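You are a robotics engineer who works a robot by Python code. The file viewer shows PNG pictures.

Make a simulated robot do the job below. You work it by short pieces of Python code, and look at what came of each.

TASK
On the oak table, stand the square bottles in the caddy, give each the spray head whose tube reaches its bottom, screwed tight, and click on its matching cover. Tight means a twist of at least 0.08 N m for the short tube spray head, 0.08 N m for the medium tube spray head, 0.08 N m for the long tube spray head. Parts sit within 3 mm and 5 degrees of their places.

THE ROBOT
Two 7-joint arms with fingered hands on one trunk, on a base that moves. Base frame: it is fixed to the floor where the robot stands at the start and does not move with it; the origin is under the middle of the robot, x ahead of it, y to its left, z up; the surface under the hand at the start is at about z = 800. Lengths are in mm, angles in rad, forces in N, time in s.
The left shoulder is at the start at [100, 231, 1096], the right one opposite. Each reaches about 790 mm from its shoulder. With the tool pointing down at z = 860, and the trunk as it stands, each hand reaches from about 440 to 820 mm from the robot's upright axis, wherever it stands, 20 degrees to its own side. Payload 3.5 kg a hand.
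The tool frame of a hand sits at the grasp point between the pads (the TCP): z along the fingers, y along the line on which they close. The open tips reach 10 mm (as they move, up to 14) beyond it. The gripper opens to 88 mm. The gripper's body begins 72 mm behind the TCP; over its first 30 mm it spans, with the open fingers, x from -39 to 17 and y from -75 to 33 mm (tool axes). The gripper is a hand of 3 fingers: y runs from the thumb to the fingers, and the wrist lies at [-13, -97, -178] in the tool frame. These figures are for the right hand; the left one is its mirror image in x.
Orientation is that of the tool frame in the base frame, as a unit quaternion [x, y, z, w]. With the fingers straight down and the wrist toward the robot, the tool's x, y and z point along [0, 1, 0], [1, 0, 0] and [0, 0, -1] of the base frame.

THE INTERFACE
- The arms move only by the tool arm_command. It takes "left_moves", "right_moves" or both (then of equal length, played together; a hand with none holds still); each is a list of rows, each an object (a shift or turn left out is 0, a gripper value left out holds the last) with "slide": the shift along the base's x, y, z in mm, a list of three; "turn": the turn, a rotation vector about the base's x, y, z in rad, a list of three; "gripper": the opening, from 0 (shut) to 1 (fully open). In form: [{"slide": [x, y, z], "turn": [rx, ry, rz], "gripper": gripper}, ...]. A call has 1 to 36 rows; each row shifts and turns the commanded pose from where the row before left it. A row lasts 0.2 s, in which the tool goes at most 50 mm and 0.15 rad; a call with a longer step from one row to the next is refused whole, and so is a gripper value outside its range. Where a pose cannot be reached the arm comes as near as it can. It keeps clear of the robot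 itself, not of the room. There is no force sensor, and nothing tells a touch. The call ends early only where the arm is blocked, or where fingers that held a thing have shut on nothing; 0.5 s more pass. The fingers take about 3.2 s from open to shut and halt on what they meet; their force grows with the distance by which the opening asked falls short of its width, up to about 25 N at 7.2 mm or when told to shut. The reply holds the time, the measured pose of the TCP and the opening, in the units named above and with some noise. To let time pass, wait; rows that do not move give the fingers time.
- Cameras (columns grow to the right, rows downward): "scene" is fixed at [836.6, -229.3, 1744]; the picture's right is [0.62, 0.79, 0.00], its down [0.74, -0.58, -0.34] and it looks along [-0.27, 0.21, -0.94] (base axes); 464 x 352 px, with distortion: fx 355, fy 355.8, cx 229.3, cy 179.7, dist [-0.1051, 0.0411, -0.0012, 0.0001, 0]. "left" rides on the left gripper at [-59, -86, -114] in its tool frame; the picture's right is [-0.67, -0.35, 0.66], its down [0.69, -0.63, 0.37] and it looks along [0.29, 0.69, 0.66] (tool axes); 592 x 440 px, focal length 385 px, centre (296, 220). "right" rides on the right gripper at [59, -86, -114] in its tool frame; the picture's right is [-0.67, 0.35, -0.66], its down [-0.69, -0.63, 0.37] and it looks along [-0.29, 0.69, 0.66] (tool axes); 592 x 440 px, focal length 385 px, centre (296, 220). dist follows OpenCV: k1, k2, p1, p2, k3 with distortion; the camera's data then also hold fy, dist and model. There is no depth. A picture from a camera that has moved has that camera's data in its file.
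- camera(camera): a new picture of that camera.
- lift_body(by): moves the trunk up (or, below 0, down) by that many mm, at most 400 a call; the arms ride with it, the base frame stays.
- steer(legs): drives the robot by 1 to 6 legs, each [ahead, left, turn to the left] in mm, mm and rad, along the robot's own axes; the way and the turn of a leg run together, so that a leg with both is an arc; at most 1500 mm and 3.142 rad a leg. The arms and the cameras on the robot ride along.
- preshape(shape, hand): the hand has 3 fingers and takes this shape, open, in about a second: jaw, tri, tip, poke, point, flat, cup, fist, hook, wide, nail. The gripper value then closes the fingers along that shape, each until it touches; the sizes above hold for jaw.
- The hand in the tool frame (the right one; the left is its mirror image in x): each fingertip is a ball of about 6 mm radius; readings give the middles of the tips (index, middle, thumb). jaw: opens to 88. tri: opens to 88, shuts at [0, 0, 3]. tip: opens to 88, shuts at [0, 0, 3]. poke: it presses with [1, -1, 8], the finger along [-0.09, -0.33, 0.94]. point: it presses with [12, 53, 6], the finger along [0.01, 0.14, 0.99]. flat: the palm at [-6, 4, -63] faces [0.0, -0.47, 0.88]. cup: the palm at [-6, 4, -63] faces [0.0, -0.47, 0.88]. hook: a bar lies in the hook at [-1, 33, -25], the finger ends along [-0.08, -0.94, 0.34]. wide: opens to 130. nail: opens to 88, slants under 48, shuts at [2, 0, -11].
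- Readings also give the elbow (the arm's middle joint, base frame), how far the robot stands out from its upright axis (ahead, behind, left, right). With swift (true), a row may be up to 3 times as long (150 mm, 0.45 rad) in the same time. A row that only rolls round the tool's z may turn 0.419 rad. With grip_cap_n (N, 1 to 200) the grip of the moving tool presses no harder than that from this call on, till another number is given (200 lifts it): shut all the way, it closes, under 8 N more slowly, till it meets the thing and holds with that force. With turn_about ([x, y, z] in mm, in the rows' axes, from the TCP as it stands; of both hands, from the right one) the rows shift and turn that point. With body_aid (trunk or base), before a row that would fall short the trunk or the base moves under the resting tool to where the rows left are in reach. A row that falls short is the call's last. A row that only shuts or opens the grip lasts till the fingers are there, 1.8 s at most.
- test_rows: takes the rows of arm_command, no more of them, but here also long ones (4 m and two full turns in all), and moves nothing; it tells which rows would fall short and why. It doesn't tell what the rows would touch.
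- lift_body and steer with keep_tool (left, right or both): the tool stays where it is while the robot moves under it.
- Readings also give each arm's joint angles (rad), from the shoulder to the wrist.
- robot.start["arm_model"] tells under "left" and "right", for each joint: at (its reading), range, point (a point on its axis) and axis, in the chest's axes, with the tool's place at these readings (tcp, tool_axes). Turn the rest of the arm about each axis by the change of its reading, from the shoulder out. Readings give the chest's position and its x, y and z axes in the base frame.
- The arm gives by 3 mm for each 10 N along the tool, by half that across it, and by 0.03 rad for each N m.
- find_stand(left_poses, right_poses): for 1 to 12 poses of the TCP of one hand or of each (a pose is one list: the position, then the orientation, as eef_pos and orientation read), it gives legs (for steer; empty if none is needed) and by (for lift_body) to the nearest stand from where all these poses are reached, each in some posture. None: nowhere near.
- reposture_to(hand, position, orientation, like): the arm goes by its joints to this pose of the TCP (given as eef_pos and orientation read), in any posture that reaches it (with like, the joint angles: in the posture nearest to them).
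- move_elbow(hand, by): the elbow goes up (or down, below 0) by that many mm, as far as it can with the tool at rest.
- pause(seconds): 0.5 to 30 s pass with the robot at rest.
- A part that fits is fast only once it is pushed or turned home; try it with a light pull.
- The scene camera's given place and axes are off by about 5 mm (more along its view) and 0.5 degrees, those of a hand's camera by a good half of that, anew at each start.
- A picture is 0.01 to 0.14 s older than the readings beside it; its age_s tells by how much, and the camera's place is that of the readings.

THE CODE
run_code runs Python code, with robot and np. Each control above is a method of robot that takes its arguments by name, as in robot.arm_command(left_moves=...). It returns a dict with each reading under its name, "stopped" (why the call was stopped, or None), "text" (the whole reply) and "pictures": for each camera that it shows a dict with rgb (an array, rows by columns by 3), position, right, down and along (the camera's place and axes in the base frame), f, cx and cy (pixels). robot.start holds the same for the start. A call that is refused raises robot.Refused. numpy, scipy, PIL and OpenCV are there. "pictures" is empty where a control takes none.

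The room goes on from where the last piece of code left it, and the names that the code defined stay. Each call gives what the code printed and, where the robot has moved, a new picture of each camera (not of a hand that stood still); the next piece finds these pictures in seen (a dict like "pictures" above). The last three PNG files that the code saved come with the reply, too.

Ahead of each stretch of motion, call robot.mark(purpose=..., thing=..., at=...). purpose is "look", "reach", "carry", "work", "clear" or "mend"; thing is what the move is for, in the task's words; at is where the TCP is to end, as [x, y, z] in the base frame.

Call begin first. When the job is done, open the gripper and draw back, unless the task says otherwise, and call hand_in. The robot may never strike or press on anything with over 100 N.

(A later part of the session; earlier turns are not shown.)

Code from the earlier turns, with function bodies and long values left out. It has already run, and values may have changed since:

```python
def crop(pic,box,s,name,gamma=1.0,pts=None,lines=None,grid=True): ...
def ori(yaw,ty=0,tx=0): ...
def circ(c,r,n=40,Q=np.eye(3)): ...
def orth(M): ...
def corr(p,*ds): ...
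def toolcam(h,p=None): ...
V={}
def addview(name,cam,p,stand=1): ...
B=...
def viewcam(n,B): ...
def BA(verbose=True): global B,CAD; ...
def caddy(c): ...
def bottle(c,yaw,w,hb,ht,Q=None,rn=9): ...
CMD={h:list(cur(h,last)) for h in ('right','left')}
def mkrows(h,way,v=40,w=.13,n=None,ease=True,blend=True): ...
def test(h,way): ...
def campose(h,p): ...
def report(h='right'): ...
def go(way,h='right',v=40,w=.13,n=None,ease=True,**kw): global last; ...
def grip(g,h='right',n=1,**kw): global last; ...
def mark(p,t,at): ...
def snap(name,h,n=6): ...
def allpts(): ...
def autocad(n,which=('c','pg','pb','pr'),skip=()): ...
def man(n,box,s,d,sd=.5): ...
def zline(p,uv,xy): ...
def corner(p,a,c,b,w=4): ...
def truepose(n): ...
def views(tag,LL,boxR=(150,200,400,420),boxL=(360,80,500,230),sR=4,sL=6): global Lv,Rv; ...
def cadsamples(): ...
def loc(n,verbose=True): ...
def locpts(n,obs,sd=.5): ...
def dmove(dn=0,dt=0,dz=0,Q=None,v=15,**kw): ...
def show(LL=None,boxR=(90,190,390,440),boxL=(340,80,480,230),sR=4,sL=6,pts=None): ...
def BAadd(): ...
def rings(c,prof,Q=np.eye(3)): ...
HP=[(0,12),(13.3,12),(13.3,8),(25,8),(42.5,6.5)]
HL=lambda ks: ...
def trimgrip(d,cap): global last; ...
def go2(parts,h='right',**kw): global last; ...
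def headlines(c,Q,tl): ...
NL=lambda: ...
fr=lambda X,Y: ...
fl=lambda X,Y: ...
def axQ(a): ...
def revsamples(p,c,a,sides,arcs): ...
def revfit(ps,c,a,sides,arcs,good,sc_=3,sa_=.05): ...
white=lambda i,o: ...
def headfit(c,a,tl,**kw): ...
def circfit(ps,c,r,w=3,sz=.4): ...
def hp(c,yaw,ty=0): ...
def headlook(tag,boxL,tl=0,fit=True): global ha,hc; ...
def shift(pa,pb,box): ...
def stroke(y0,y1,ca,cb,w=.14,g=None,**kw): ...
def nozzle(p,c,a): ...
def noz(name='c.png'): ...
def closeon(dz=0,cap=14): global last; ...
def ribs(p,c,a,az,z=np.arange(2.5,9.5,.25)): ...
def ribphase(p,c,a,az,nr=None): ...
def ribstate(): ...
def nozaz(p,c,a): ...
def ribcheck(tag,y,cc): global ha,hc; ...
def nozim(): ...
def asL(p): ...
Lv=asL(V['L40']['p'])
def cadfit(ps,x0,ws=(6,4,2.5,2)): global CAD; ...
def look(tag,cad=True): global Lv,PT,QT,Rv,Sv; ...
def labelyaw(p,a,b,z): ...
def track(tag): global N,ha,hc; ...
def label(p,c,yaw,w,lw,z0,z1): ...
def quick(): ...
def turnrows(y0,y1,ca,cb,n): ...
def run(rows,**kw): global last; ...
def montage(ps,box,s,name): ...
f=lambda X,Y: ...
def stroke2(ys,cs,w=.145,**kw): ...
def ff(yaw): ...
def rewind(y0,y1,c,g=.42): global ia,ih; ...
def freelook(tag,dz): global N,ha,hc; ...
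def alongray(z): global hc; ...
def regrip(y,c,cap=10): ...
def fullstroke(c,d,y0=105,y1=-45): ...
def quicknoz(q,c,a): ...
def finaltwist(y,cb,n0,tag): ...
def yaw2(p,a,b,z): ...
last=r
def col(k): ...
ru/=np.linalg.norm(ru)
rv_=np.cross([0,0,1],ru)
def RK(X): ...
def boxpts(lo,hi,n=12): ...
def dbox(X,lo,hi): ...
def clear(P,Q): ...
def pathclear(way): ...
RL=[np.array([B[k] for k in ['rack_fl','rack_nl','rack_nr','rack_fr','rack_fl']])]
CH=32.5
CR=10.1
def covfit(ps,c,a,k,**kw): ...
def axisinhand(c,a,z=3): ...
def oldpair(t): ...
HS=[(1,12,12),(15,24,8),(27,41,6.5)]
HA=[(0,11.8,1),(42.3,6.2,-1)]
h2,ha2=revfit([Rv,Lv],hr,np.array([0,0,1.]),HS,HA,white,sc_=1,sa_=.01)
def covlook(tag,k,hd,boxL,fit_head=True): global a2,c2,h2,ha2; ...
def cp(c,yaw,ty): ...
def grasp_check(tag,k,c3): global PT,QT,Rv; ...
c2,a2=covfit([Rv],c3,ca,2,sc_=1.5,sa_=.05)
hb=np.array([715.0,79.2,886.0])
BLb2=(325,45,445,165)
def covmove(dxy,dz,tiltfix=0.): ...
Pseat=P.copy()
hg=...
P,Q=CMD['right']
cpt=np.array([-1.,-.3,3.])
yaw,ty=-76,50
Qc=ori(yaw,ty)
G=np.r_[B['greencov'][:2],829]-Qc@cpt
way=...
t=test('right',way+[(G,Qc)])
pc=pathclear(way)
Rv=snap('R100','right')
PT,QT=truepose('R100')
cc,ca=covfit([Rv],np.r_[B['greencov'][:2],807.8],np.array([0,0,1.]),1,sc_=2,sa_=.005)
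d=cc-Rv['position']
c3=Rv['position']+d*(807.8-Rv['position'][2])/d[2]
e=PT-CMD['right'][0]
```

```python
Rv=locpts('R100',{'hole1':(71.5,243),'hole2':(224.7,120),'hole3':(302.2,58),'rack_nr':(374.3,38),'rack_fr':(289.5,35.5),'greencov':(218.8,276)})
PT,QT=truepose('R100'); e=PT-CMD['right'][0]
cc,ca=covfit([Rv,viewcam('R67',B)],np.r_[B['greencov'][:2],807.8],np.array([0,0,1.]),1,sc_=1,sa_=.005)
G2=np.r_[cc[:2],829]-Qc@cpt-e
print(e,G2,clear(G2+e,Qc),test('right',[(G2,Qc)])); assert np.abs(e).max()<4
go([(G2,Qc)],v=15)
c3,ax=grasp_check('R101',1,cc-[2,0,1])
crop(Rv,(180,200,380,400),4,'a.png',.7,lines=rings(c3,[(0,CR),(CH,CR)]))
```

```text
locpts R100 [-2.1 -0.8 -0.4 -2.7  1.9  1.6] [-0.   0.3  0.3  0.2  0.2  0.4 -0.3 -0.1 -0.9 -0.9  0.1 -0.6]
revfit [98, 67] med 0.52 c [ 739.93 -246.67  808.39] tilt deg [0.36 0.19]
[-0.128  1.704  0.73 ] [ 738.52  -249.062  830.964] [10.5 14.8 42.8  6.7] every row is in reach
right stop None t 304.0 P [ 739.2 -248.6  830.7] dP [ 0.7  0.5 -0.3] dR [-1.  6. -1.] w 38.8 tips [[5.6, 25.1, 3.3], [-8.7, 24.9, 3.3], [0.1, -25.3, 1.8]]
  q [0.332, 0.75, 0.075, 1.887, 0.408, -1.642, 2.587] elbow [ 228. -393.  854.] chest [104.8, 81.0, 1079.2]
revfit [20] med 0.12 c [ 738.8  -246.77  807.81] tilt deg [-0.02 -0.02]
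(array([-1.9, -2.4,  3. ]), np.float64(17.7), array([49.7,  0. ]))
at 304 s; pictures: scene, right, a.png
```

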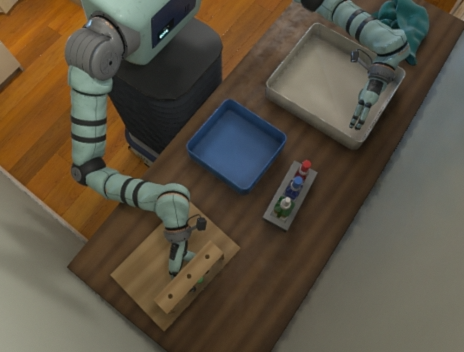

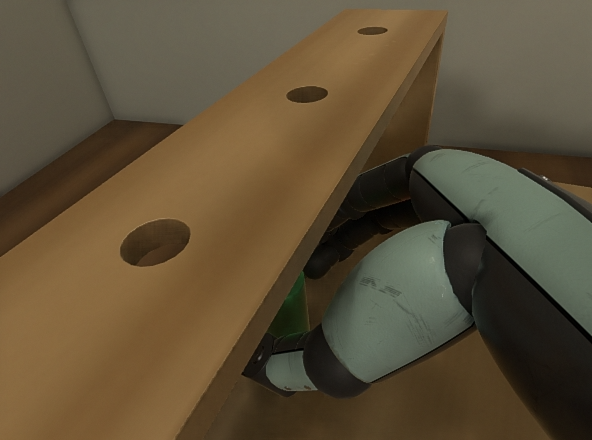

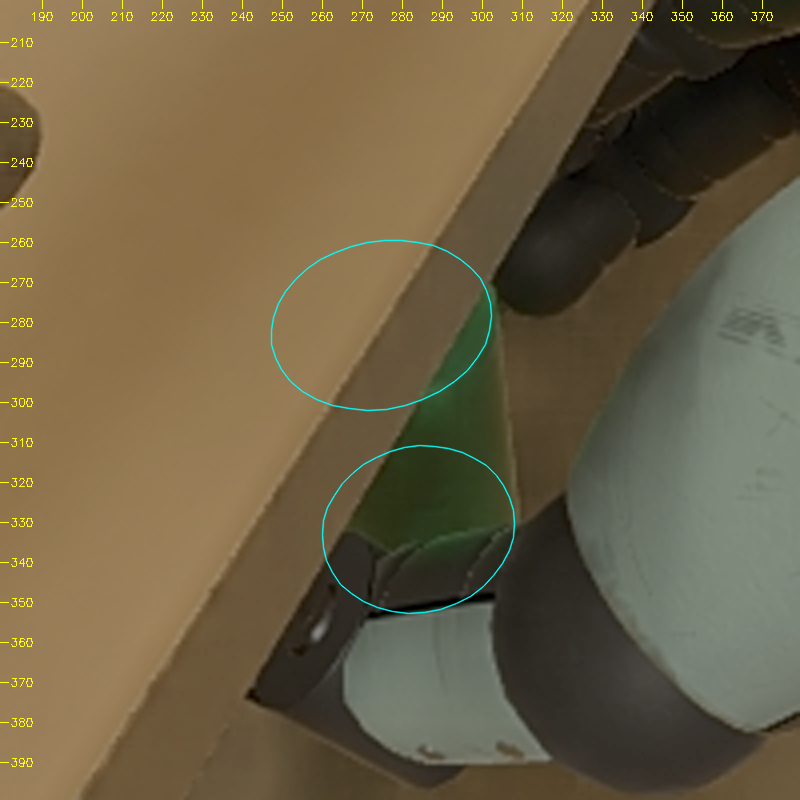

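```python
Rv=locpts('R101',{'hole1':(156.3,240.8),'hole2':(307.6,93.8),'hole3':(372.7,30.5),'rack_nr':(447.6,11),'rack_fr':(349.5,9.7)})
PT,QT=truepose('R101'); print(PT, PT-CMD['right'][0])
print(axisinhand(cc,np.array([0,0,1.])), (cc-(PT+QT@cpt)).round(1))
crop(Rv,(100,0,460,400),3,'a.png',.7,lines=rings(cc,[(0,CR),(CH,CR)])+RL+[circ(B[k],5.3) for k in ('hole1','hole2','hole3')])
```

```text
locpts R101 [-1.5 -0.4 -1.2 -1.8  2.5  3. ] [ 0.2 -0.1  0.2  0.4  0.8  0.6  1.2 -0.5 -3.5 -0.7]
[ 739.482 -248.02   830.277] [ 0.962  1.042 -0.687]
(array([-2.4, -1.2,  3. ]), np.float64(18.1), array([49.7,  0.1])) [ -1.1   0.7 -19.2]
at 304 s; pictures: a.png
```

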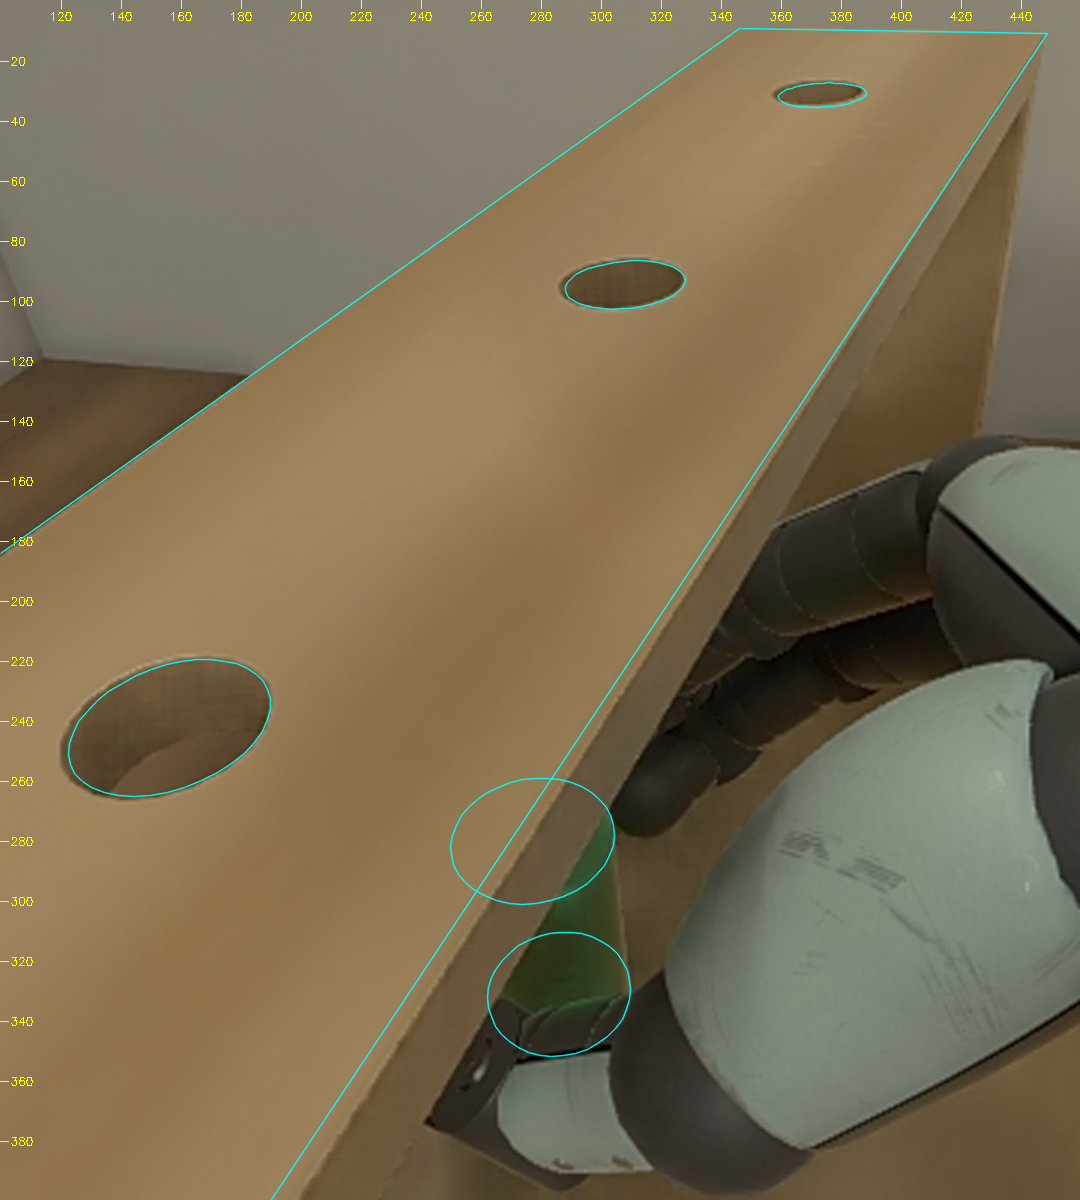

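```python
d=np.array([-.9,.7,.8]); CMD['right'][0]=CMD['right'][0]+d
run([{'slide':d.tolist()},{'gripper':.14}],grip_cap_n=8)
assert 13<last['right_gripper_width']<22
P,Q=CMD['right']
mark('carry','green cover',hg+[0,0,37])
go([(P-ru*4+[0,0,5],Q),(P-ru*60+[0,0,35],Q)],v=22)
Rv=snap('R102','right'); PT,QT=truepose('R102')
c2,a2=covfit([Rv],PT+QT@cpt-[0,0,20],np.array([0,0,1.]),1,sc_=2,sa_=.1); print(axisinhand(c2,a2))
crop(Rv,(180,200,380,400),4,'a.png',.7,lines=rings(c2,[(0,CR),(CH,CR)],axQ(a2)))
```

```text
right stop None t 305.6 P [ 738.1 -247.5  831.4] dP [ 0.5  0.9 -0.4] dR [ 0.  1. -3.] w 17.8 tips [[5.4, 12.8, 2.7], [-8.5, 11.9, 2.4], [0.3, -13.8, 2.4]]
  q [0.332, 0.747, 0.075, 1.892, 0.41, -1.648, 2.587] elbow [ 227. -389.  855.] chest [104.7, 80.9, 1079.2]
right stop None t 307.1 P [ 679.4 -257.4  867.9] dP [1.  0.8 1.1] dR [ 0.  1. -3.] w 17.5 tips [[5.4, 12.8, 2.7], [-8.5, 11.9, 2.4], [0.3, -13.8, 2.4]]
  q [0.197, 0.733, 0.218, 2.159, 0.545, -1.834, 2.587] elbow [ 186. -397.  848.] chest [104.5, 80.9, 1079.1]
revfit [47] med 0.13 c [ 681.07 -258.65  845.85] tilt deg [-3.44  0.14]
(array([-1.9, -0.1,  3. ]), np.float64(19.2), array([46.6, -1.1]))
at 307 s; pictures: scene, right, a.png
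```

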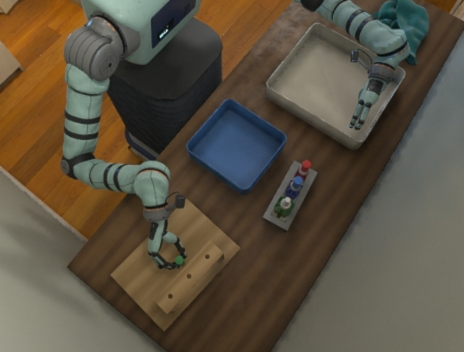

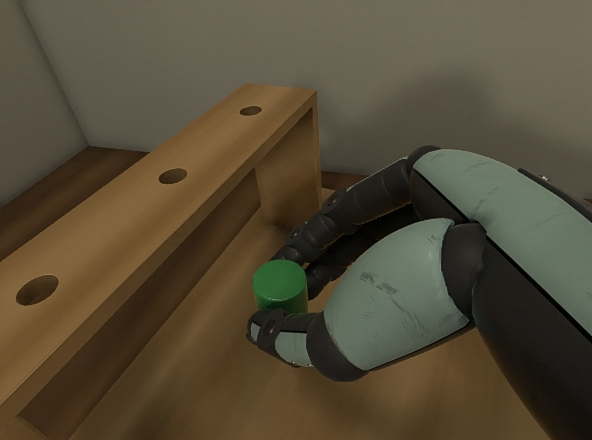

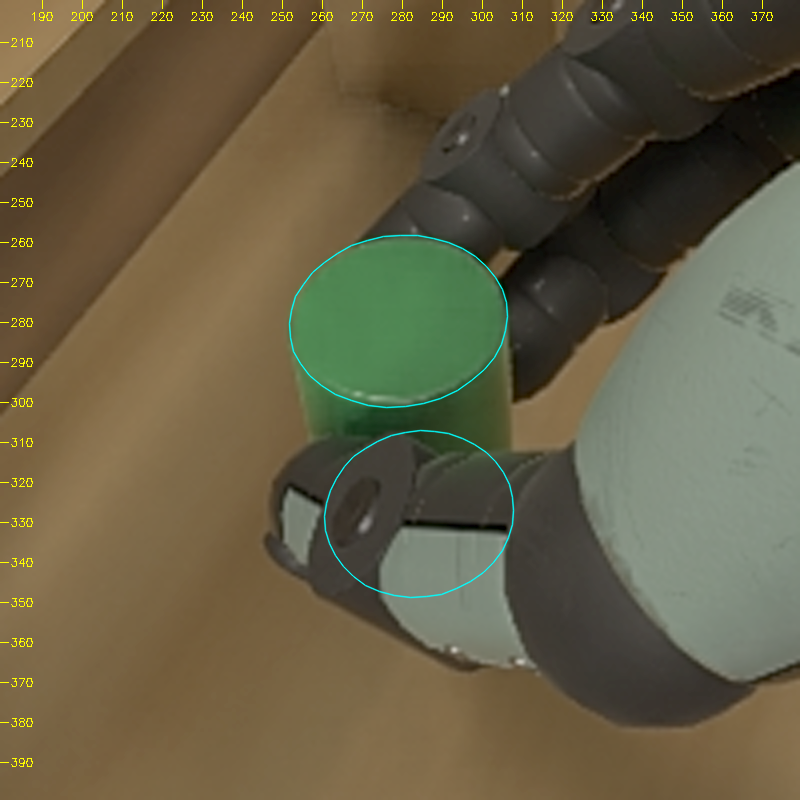

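```python
ih=QT.T@(c2-PT); ia=QT.T@a2
hg=np.array([737.6,21.6,902.0])
P,Q=CMD['right']
cA=hg+[0,0,42.5+10]-[1,-.8,0]
way=[(P-ru*28+rv_*5+[0,0,55],Q),(P-ru*30+rv_*50+[0,0,115],ori(-60,48)),hp(cA+[-30,-70,24],-2,46),hp(cA+[-4,-10,16],9,46),hp(cA,10,46)]
t=test('right',way+[hp(hg+[0,0,6],10,46)]); pc=pathclear(way+[hp(hg+[0,0,6],10,46)]); print(t,pc); assert 'every' in t and pc.min()>10
go(way)
BLg2=(305,25,425,145)
covlook('103',1,hg,BLg2)
crop(Lv,BLg2,7,'b.png',.7,lines=rings(c2,[(0,CR),(CH,CR)],axQ(a2))+rings(h2,HP))
```

```text
every row is in reach [24.5 41.5 53.9 44.6]
right stop None t 310.6 P [735.5  21.8 980.4] dP [-1.5  0.2  3.3] dR [-2.  6. -3.] w 17.5 tips [[5.4, 12.8, 2.7], [-8.5, 11.9, 2.4], [0.3, -13.8, 2.4]]
  q [0.925, 0.634, 0.143, 1.627, 1.566, -1.744, 1.272] elbow [ 381. -332.  912.] chest [104.0, 80.3, 1080.1]
103 cover-head [-0.4  1.3 53.2] head moved [-0.8  0.3  0.7] tilt [ 0.2 -0.2] inhand (array([-1.4,  0.1,  3. ]), np.float64(19.6), array([46.1, -1.3])) true-cmd [-0.3  0.5  1.5] caddy [ -7.9 -11.7   5.1]
at 311 s; pictures: scene, right, a.png, b.png
```

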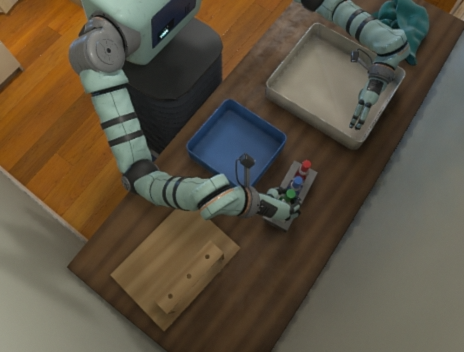

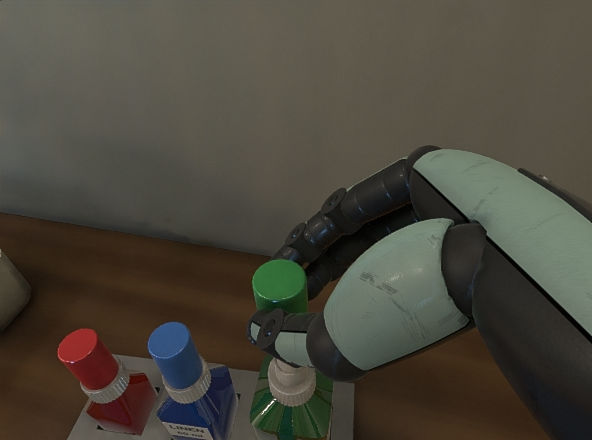

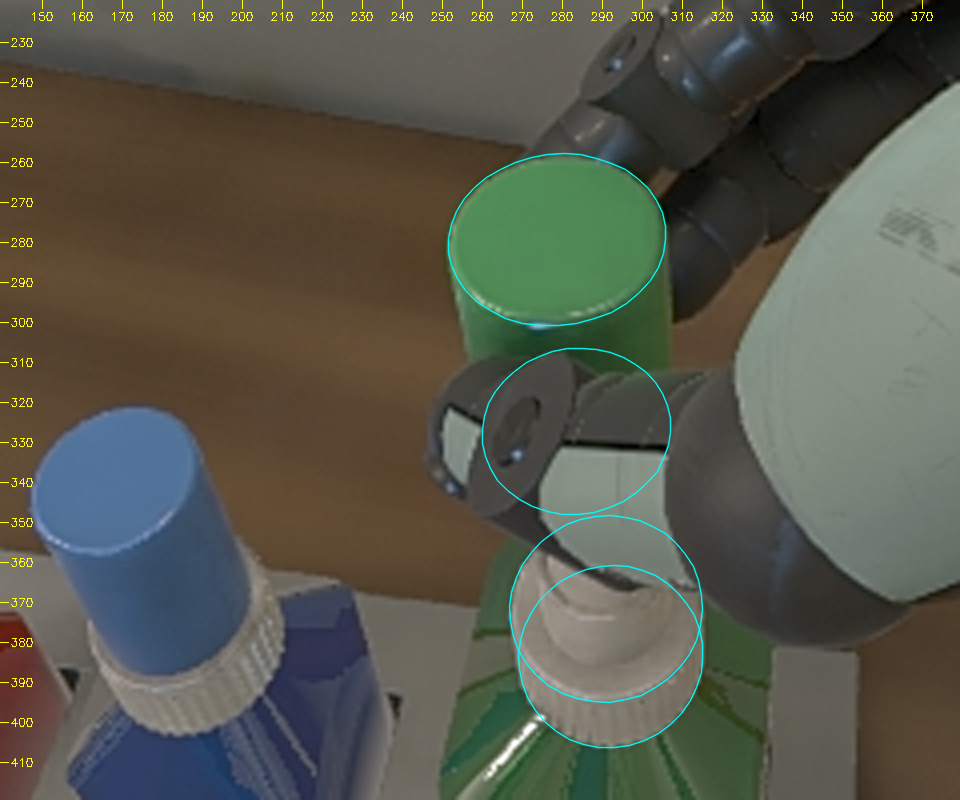

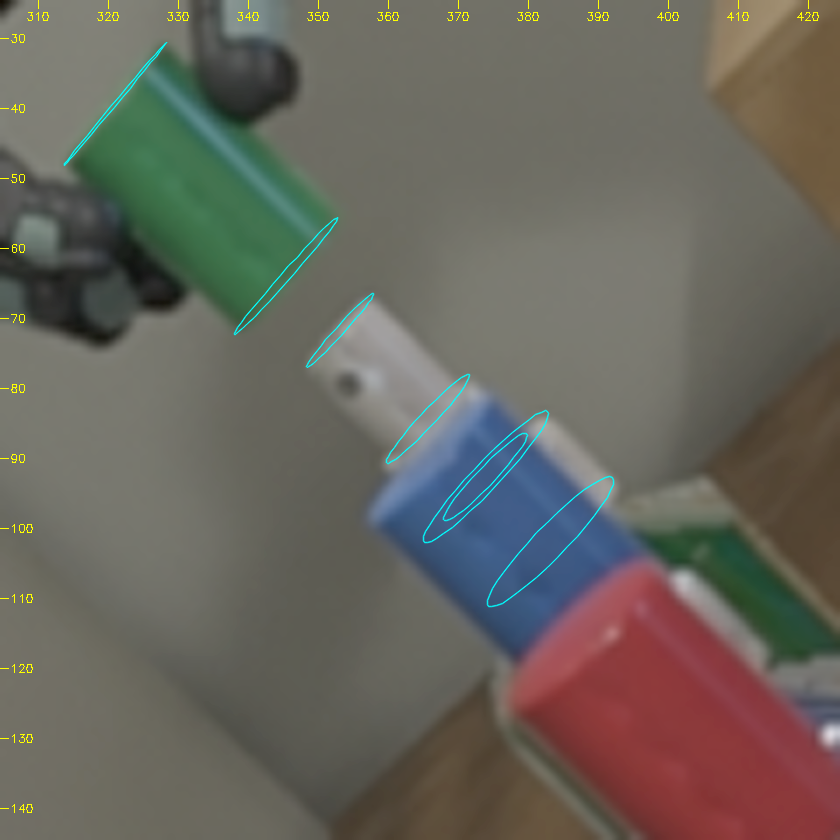

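```python
hg=h2.copy(); ih=QT.T@(c2-PT); ia=QT.T@a2
dxy=-(c2-h2)[:2]*.9
go([covmove(dxy,-6),covmove(dxy,-24)],v=8)
covlook('104',1,hg,BLg2)
crop(Lv,BLg2,7,'b.png',.7,lines=rings(c2,[(0,CR),(CH,CR)],axQ(a2))+rings(h2,HP[:4]))
```

```text
right stop None t 311.9 P [737.6  21.9 954. ] dP [0.3 1.5 0.9] dR [ -0.   4. -10.] w 17.3 tips [[5.4, 12.8, 2.7], [-11.2, 12.7, 3.2], [0.3, -13.8, 2.4]]
  q [0.878, 0.607, 0.147, 1.621, 1.529, -1.695, 1.215] elbow [ 374. -332.  897.] chest [104.1, 80.4, 1080.1]
104 cover-head [ 0.2  0.3 29.3] head moved [ 0.3  0.3 -0.6] tilt [1.3 0.8] inhand (array([-1.4,  0.2,  3. ]), np.float64(20.1), array([46.9, -0. ])) true-cmd [0.5 1.3 1.3] caddy [ -7.8 -11.6   5.1]
at 312 s; pictures: scene, right, a.png, b.png
```

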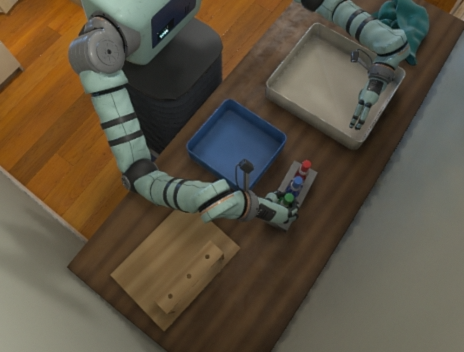

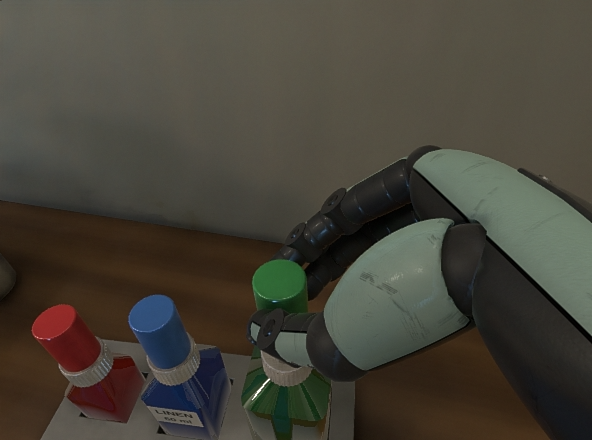

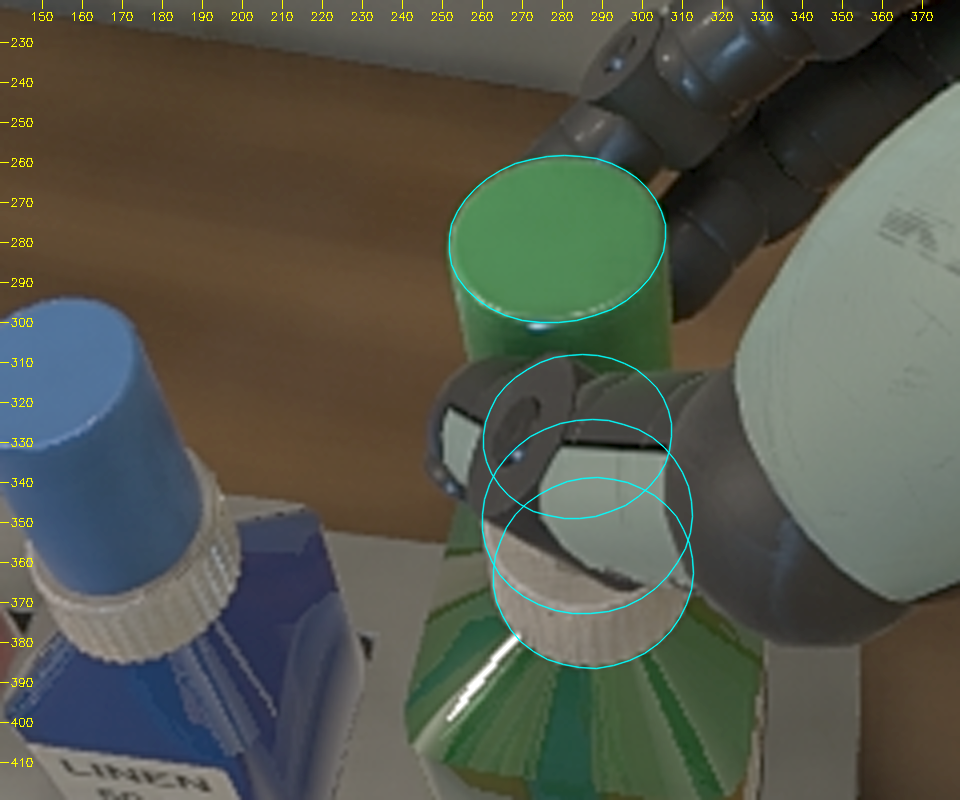

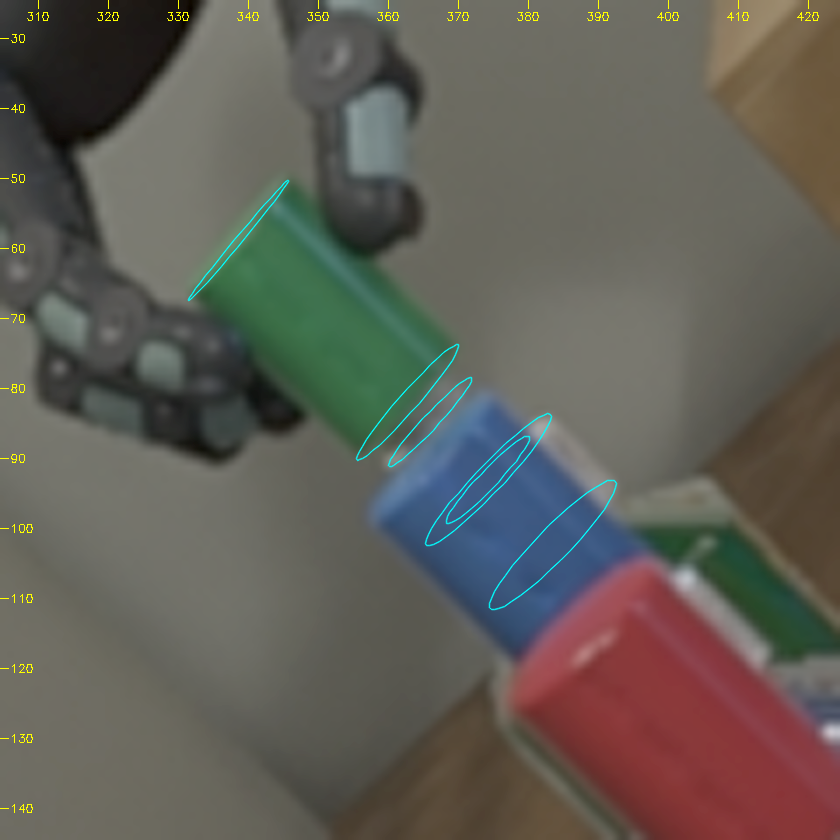

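```python
hg=np.r_[h2[:2],902.3]
dxy=-(c2-h2)[:2]*.8
mark('work','green cover',CMD['right'][0]+[0,0,-15])
go([covmove(dxy,-15)],v=5)
covlook('105',1,hg,BLg2); print('cover z',c2[2]-hg[2])
if (c2-hg)[2]<18:
    CMD['right'][0]=CMD['right'][0]+[0,0,-5.7]
    run([{'gripper':.1}]+[{'slide':[0,0,-1.9]}]*3,grip_cap_n=15)
    covlook('106',1,hg,BLg2); print('cover z',c2[2]-hg[2])
    montage([V[k]['p'] for k in ('L105','L106')],(330,50,410,130),8,'c.png')
```

```text
right stop None t 313.2 P [737.3  20.4 939.7] dP [0.2 0.3 1.6] dR [ -0.   4. -10.] w 15.8 tips [[5.4, 12.8, 2.7], [-11.2, 12.7, 3.2], [-0.8, -14.3, 2.1]]
  q [0.85, 0.592, 0.15, 1.618, 1.508, -1.665, 1.175] elbow [ 369. -327.  892.] chest [103.9, 80.5, 1080.1]
105 cover-head [ 0.5  0.2 13.6] head moved [-0.1  0.2 -0.2] tilt [ 1.1 -1.6] inhand (array([-1.5, -0.1,  3. ]), np.float64(19.9), array([44.6, -0.6])) true-cmd [1.1 1.  0.6] caddy [ -7.8 -11.7   5.1]
cover z 13.377148903792545
right stop None t 314.3 P [737.2  21.3 935.7] dP [0.1 1.2 3.3] dR [ 2.  3. -9.] w 15.8 tips [[5.9, 11.5, 2.8], [-9.1, 13.4, 1.8], [1.0, -13.9, 2.7]]
  q [0.841, 0.588, 0.152, 1.618, 1.504, -1.655, 1.164] elbow [ 364. -325.  890.] chest [102.6, 81.3, 1080.1]
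106 cover-head [-0.  -0.  12.9] head moved [-0.7  0.1 -0.6] tilt [1.5 0.7] inhand (array([-0.4,  0.1,  3. ]), np.float64(19.1), array([46.9,  0.3])) true-cmd [0.  0.6 3.6] caddy [ -7.9 -12.1   5. ]
cover z 12.275409504457343
at 314 s; pictures: scene, right, a.png, b.png, c.png
```

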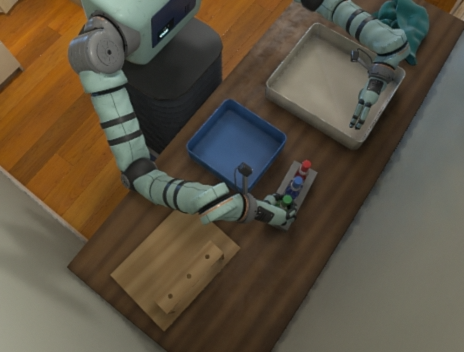

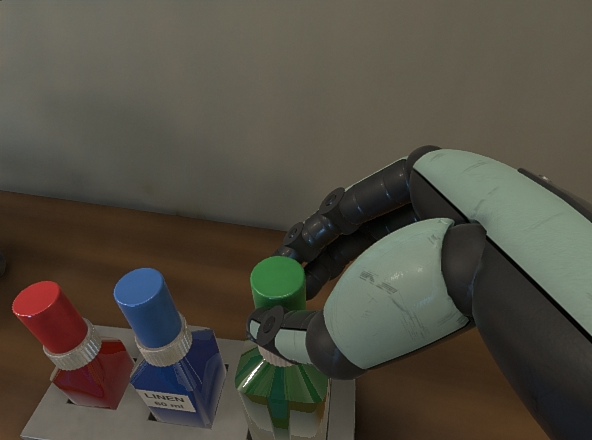

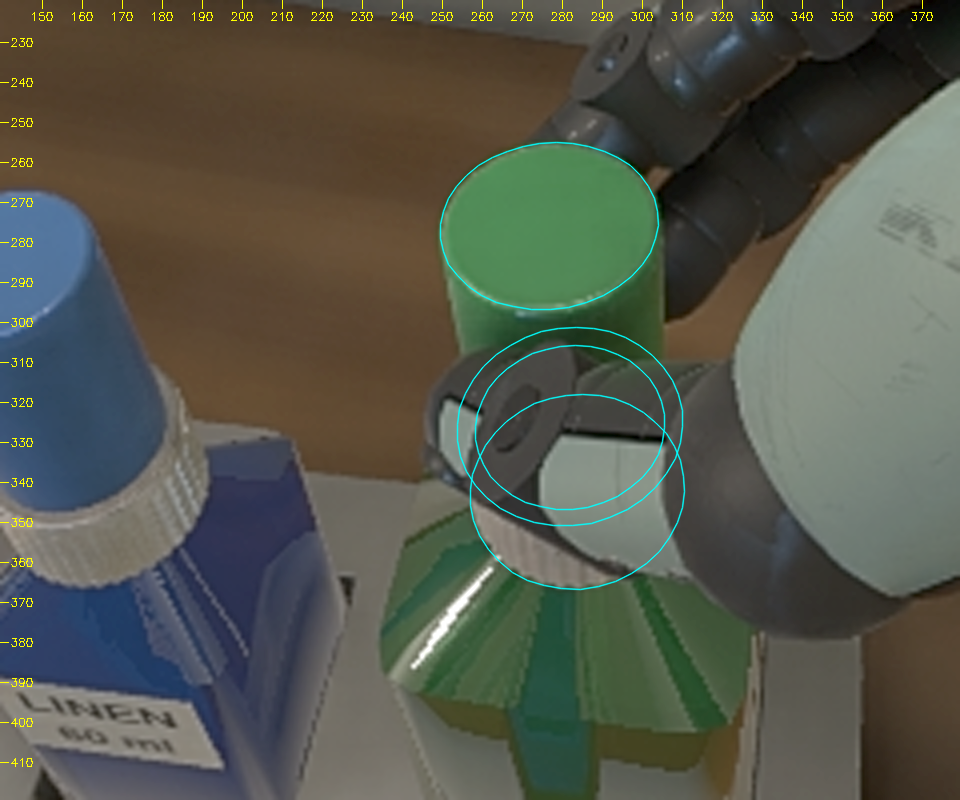

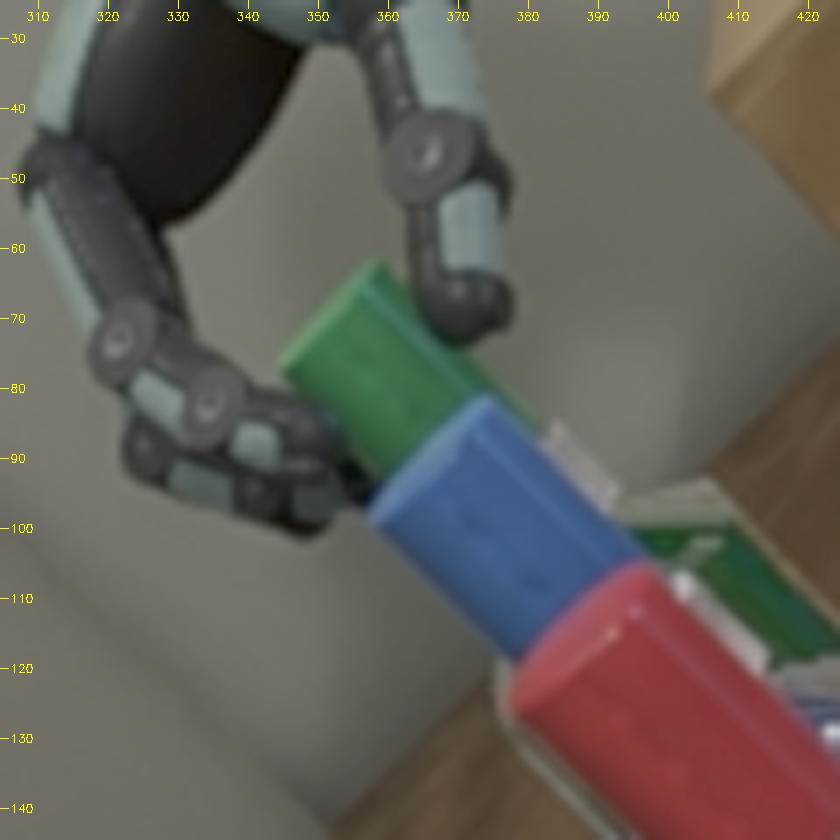

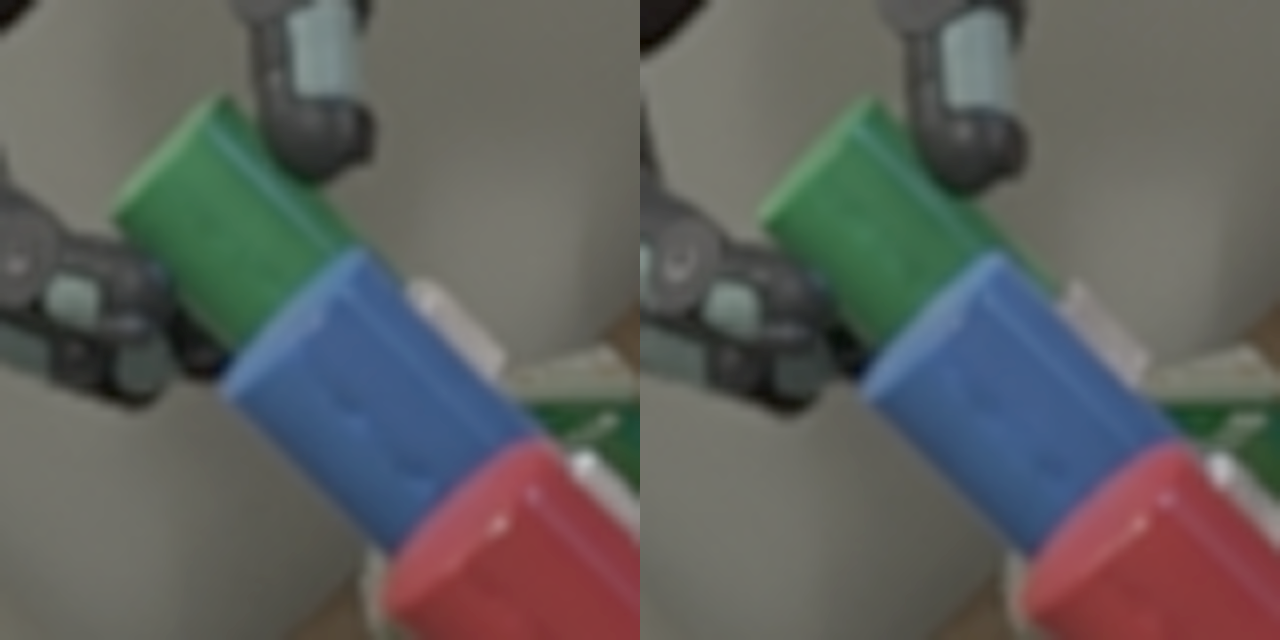

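```python
P,Q=CMD['right']; Pseat=P.copy(); ih=QT.T@(c2-PT); ia=QT.T@a2
go([(P+[.2,0,9],Q)],v=4)
covlook('107',1,hg+[0,0,4],BLg2); print('cover z',c2[2]-hg[2])
montage([V[k]['p'] for k in ('L106','L107')],(335,50,425,130),7,'c.png')
```

```text
right stop None t 315.3 P [738.6  21.1 943.7] dP [1.3 1.  2.3] dR [-0.  3. -7.] w 15.3 tips [[5.9, 11.5, 2.8], [-8.8, 11.1, 2.2], [-0.4, -13.6, 1.8]]
  q [0.859, 0.6, 0.145, 1.614, 1.517, -1.669, 1.183] elbow [ 368. -329.  894.] chest [103.5, 81.0, 1079.1]
107 cover-head [ 0.5  0.2 13. ] head moved [ 0.7 -0.3  0.4] tilt [ 0.8 -0. ] inhand (array([-0.7,  0.2,  3. ]), np.float64(20.6), array([46.2, -0.7])) true-cmd [1.4 0.3 1.4] caddy [ -7.9 -11.6   5.1]
cover z 17.351731144824043
at 315 s; pictures: scene, right, a.png, b.png, c.png
```

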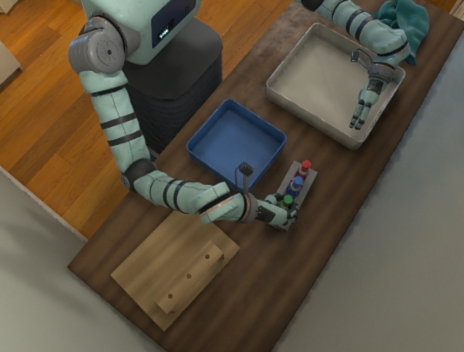

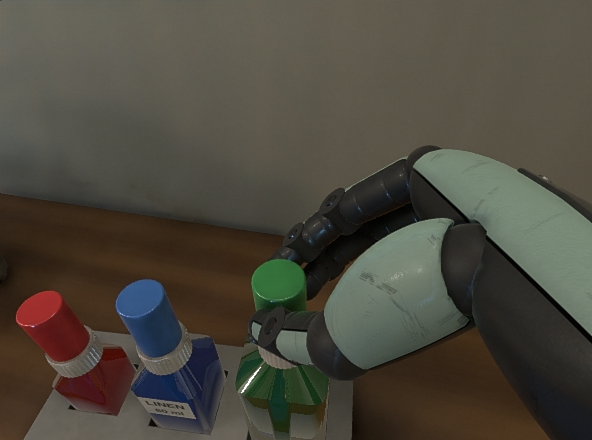

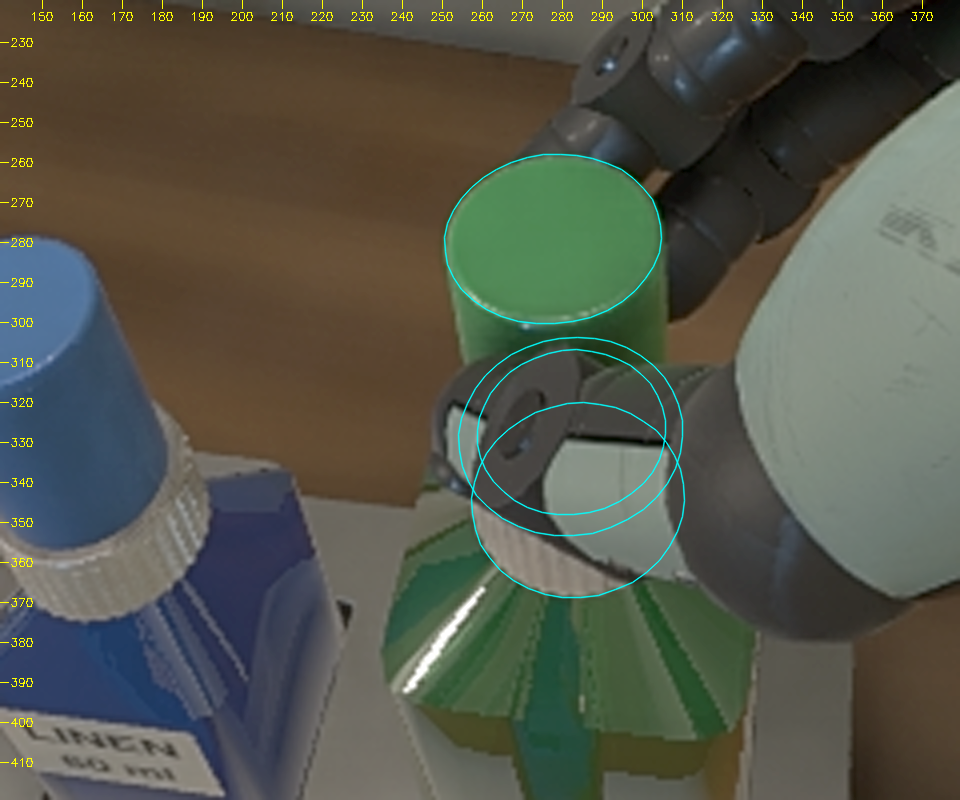

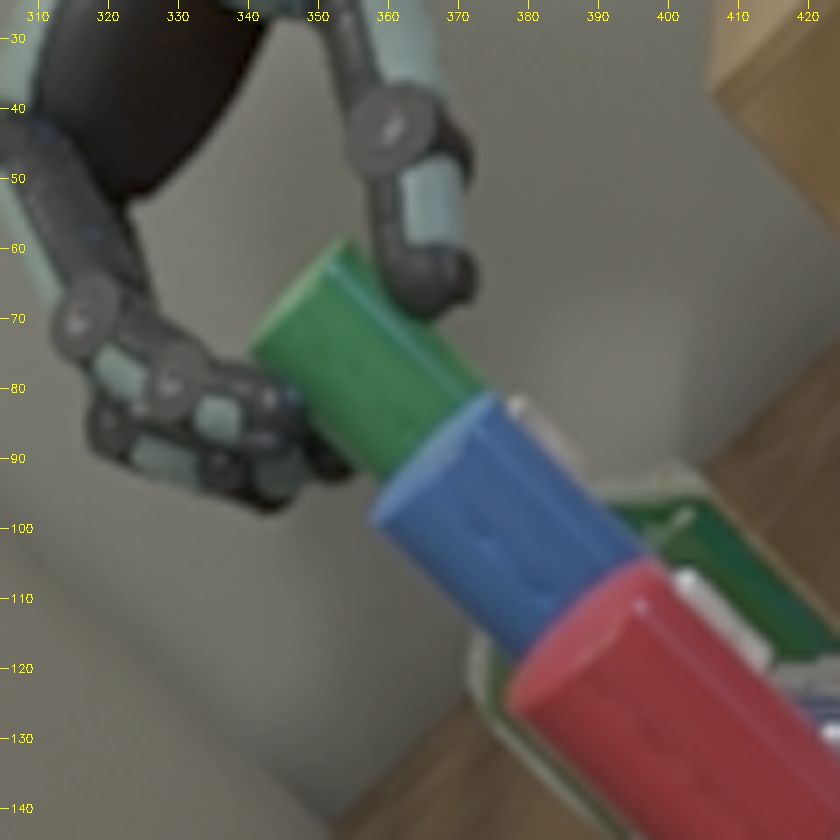

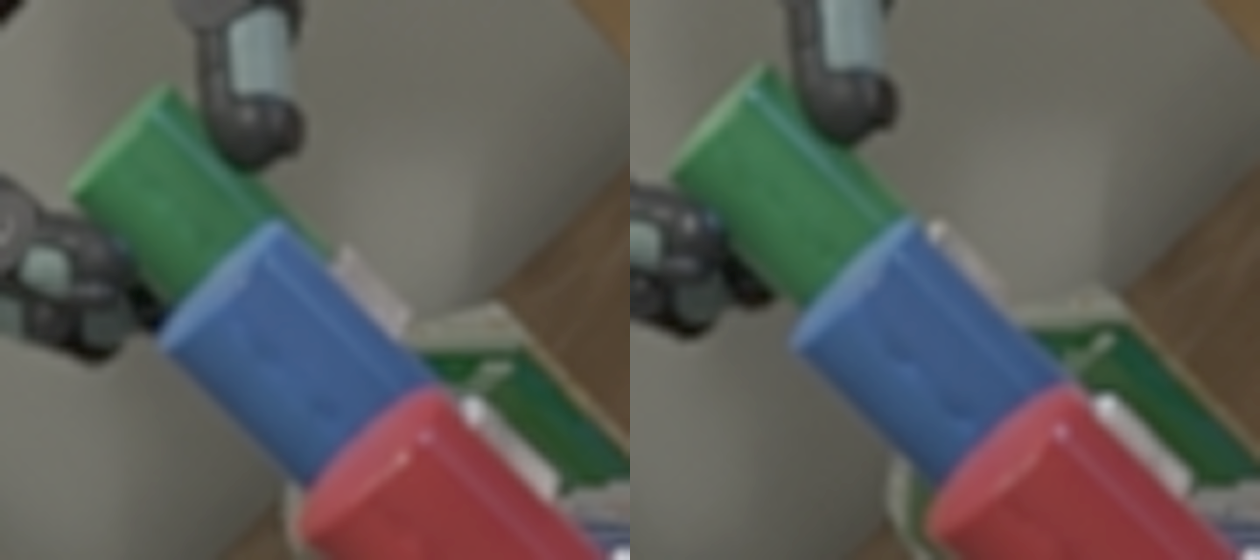

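```python
go([(Pseat+[0,0,1.5],Q)],v=4)
P=CMD['right'][0]; Pend=P+np.array([-135,-60,25])
mark('clear','green cover',Pend)
grip(.5)
way=[(P+[6,-32,18],Q),(P+[-20,-58,28],Q,.7),(Pend,Q,1.)]
t=test('right',way); pc=pathclear(way); print(t,pc); assert 'every' in t and pc.min()>15
go(way,v=30)
look('108')
CL=[np.array([CAD[a+'_'+k] for k in ['fr','nr','nl','fl','fr']]) for a in ['c','pr','pb','pg']]
crop(Rv,(0,130,300,440),4,'a.png',.7); crop(Lv,(330,50,560,280),4,'b.png',.7,lines=CL)
```

```text
right stop None t 316.4 P [737.6  20.5 937.4] dP [0.5 0.4 3.5] dR [ 1.  0. -7.] w 14.9 tips [[5.9, 11.5, 2.8], [-9.6, 12.0, 3.5], [0.5, -14.6, 2.1]]
  q [0.848, 0.578, 0.162, 1.613, 1.503, -1.672, 1.164] elbow [ 368. -327.  888.] chest [104.1, 80.0, 1079.8]
right stop None t 317.9 P [737.6  20.4 937.2] dP [0.5 0.3 3.3] dR [ 1.  2. -8.] w 42.6 tips [[4.6, 27.9, 4.2], [-9.5, 26.6, 2.7], [-0.3, -28.3, 2.0]]
  q [0.845, 0.578, 0.162, 1.616, 1.501, -1.672, 1.164] elbow [ 368. -325.  889.] chest [103.9, 81.1, 1079.4]
every row is in reach [ 89.7  95.5 198.1 109.9]
right stop None t 320.0 P [601.4 -39.5 962.5] dP [-0.7  0.4  3.6] dR [-3.  1. -2.] w 80.9 tips [[4.4, 49.3, 1.3], [-9.0, 49.7, 3.1], [0.8, -51.3, 1.4]]
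  q [0.483, 0.763, 0.33, 2.182, 1.773, -1.778, 1.482] elbow [ 264. -390.  873.] chest [102.5, 80.0, 1077.4]
left drift (array([0.01, 0.29]), 0.985)
cadfit [ 0.18 -0.11  0.01] [247, 266] 0.13
caddy moved in all [ -7.7 -11.8   5.1]
loc R108 188 med 0.18 [-0.3 -0.5 -0.1 -1.   0.3 -0.1]
true [602.565 -39.805 962.192] true-cmd [0.424 0.086 3.28 ] [-0.  3. -1.]
at 321 s; pictures: scene, right, a.png, b.png
```

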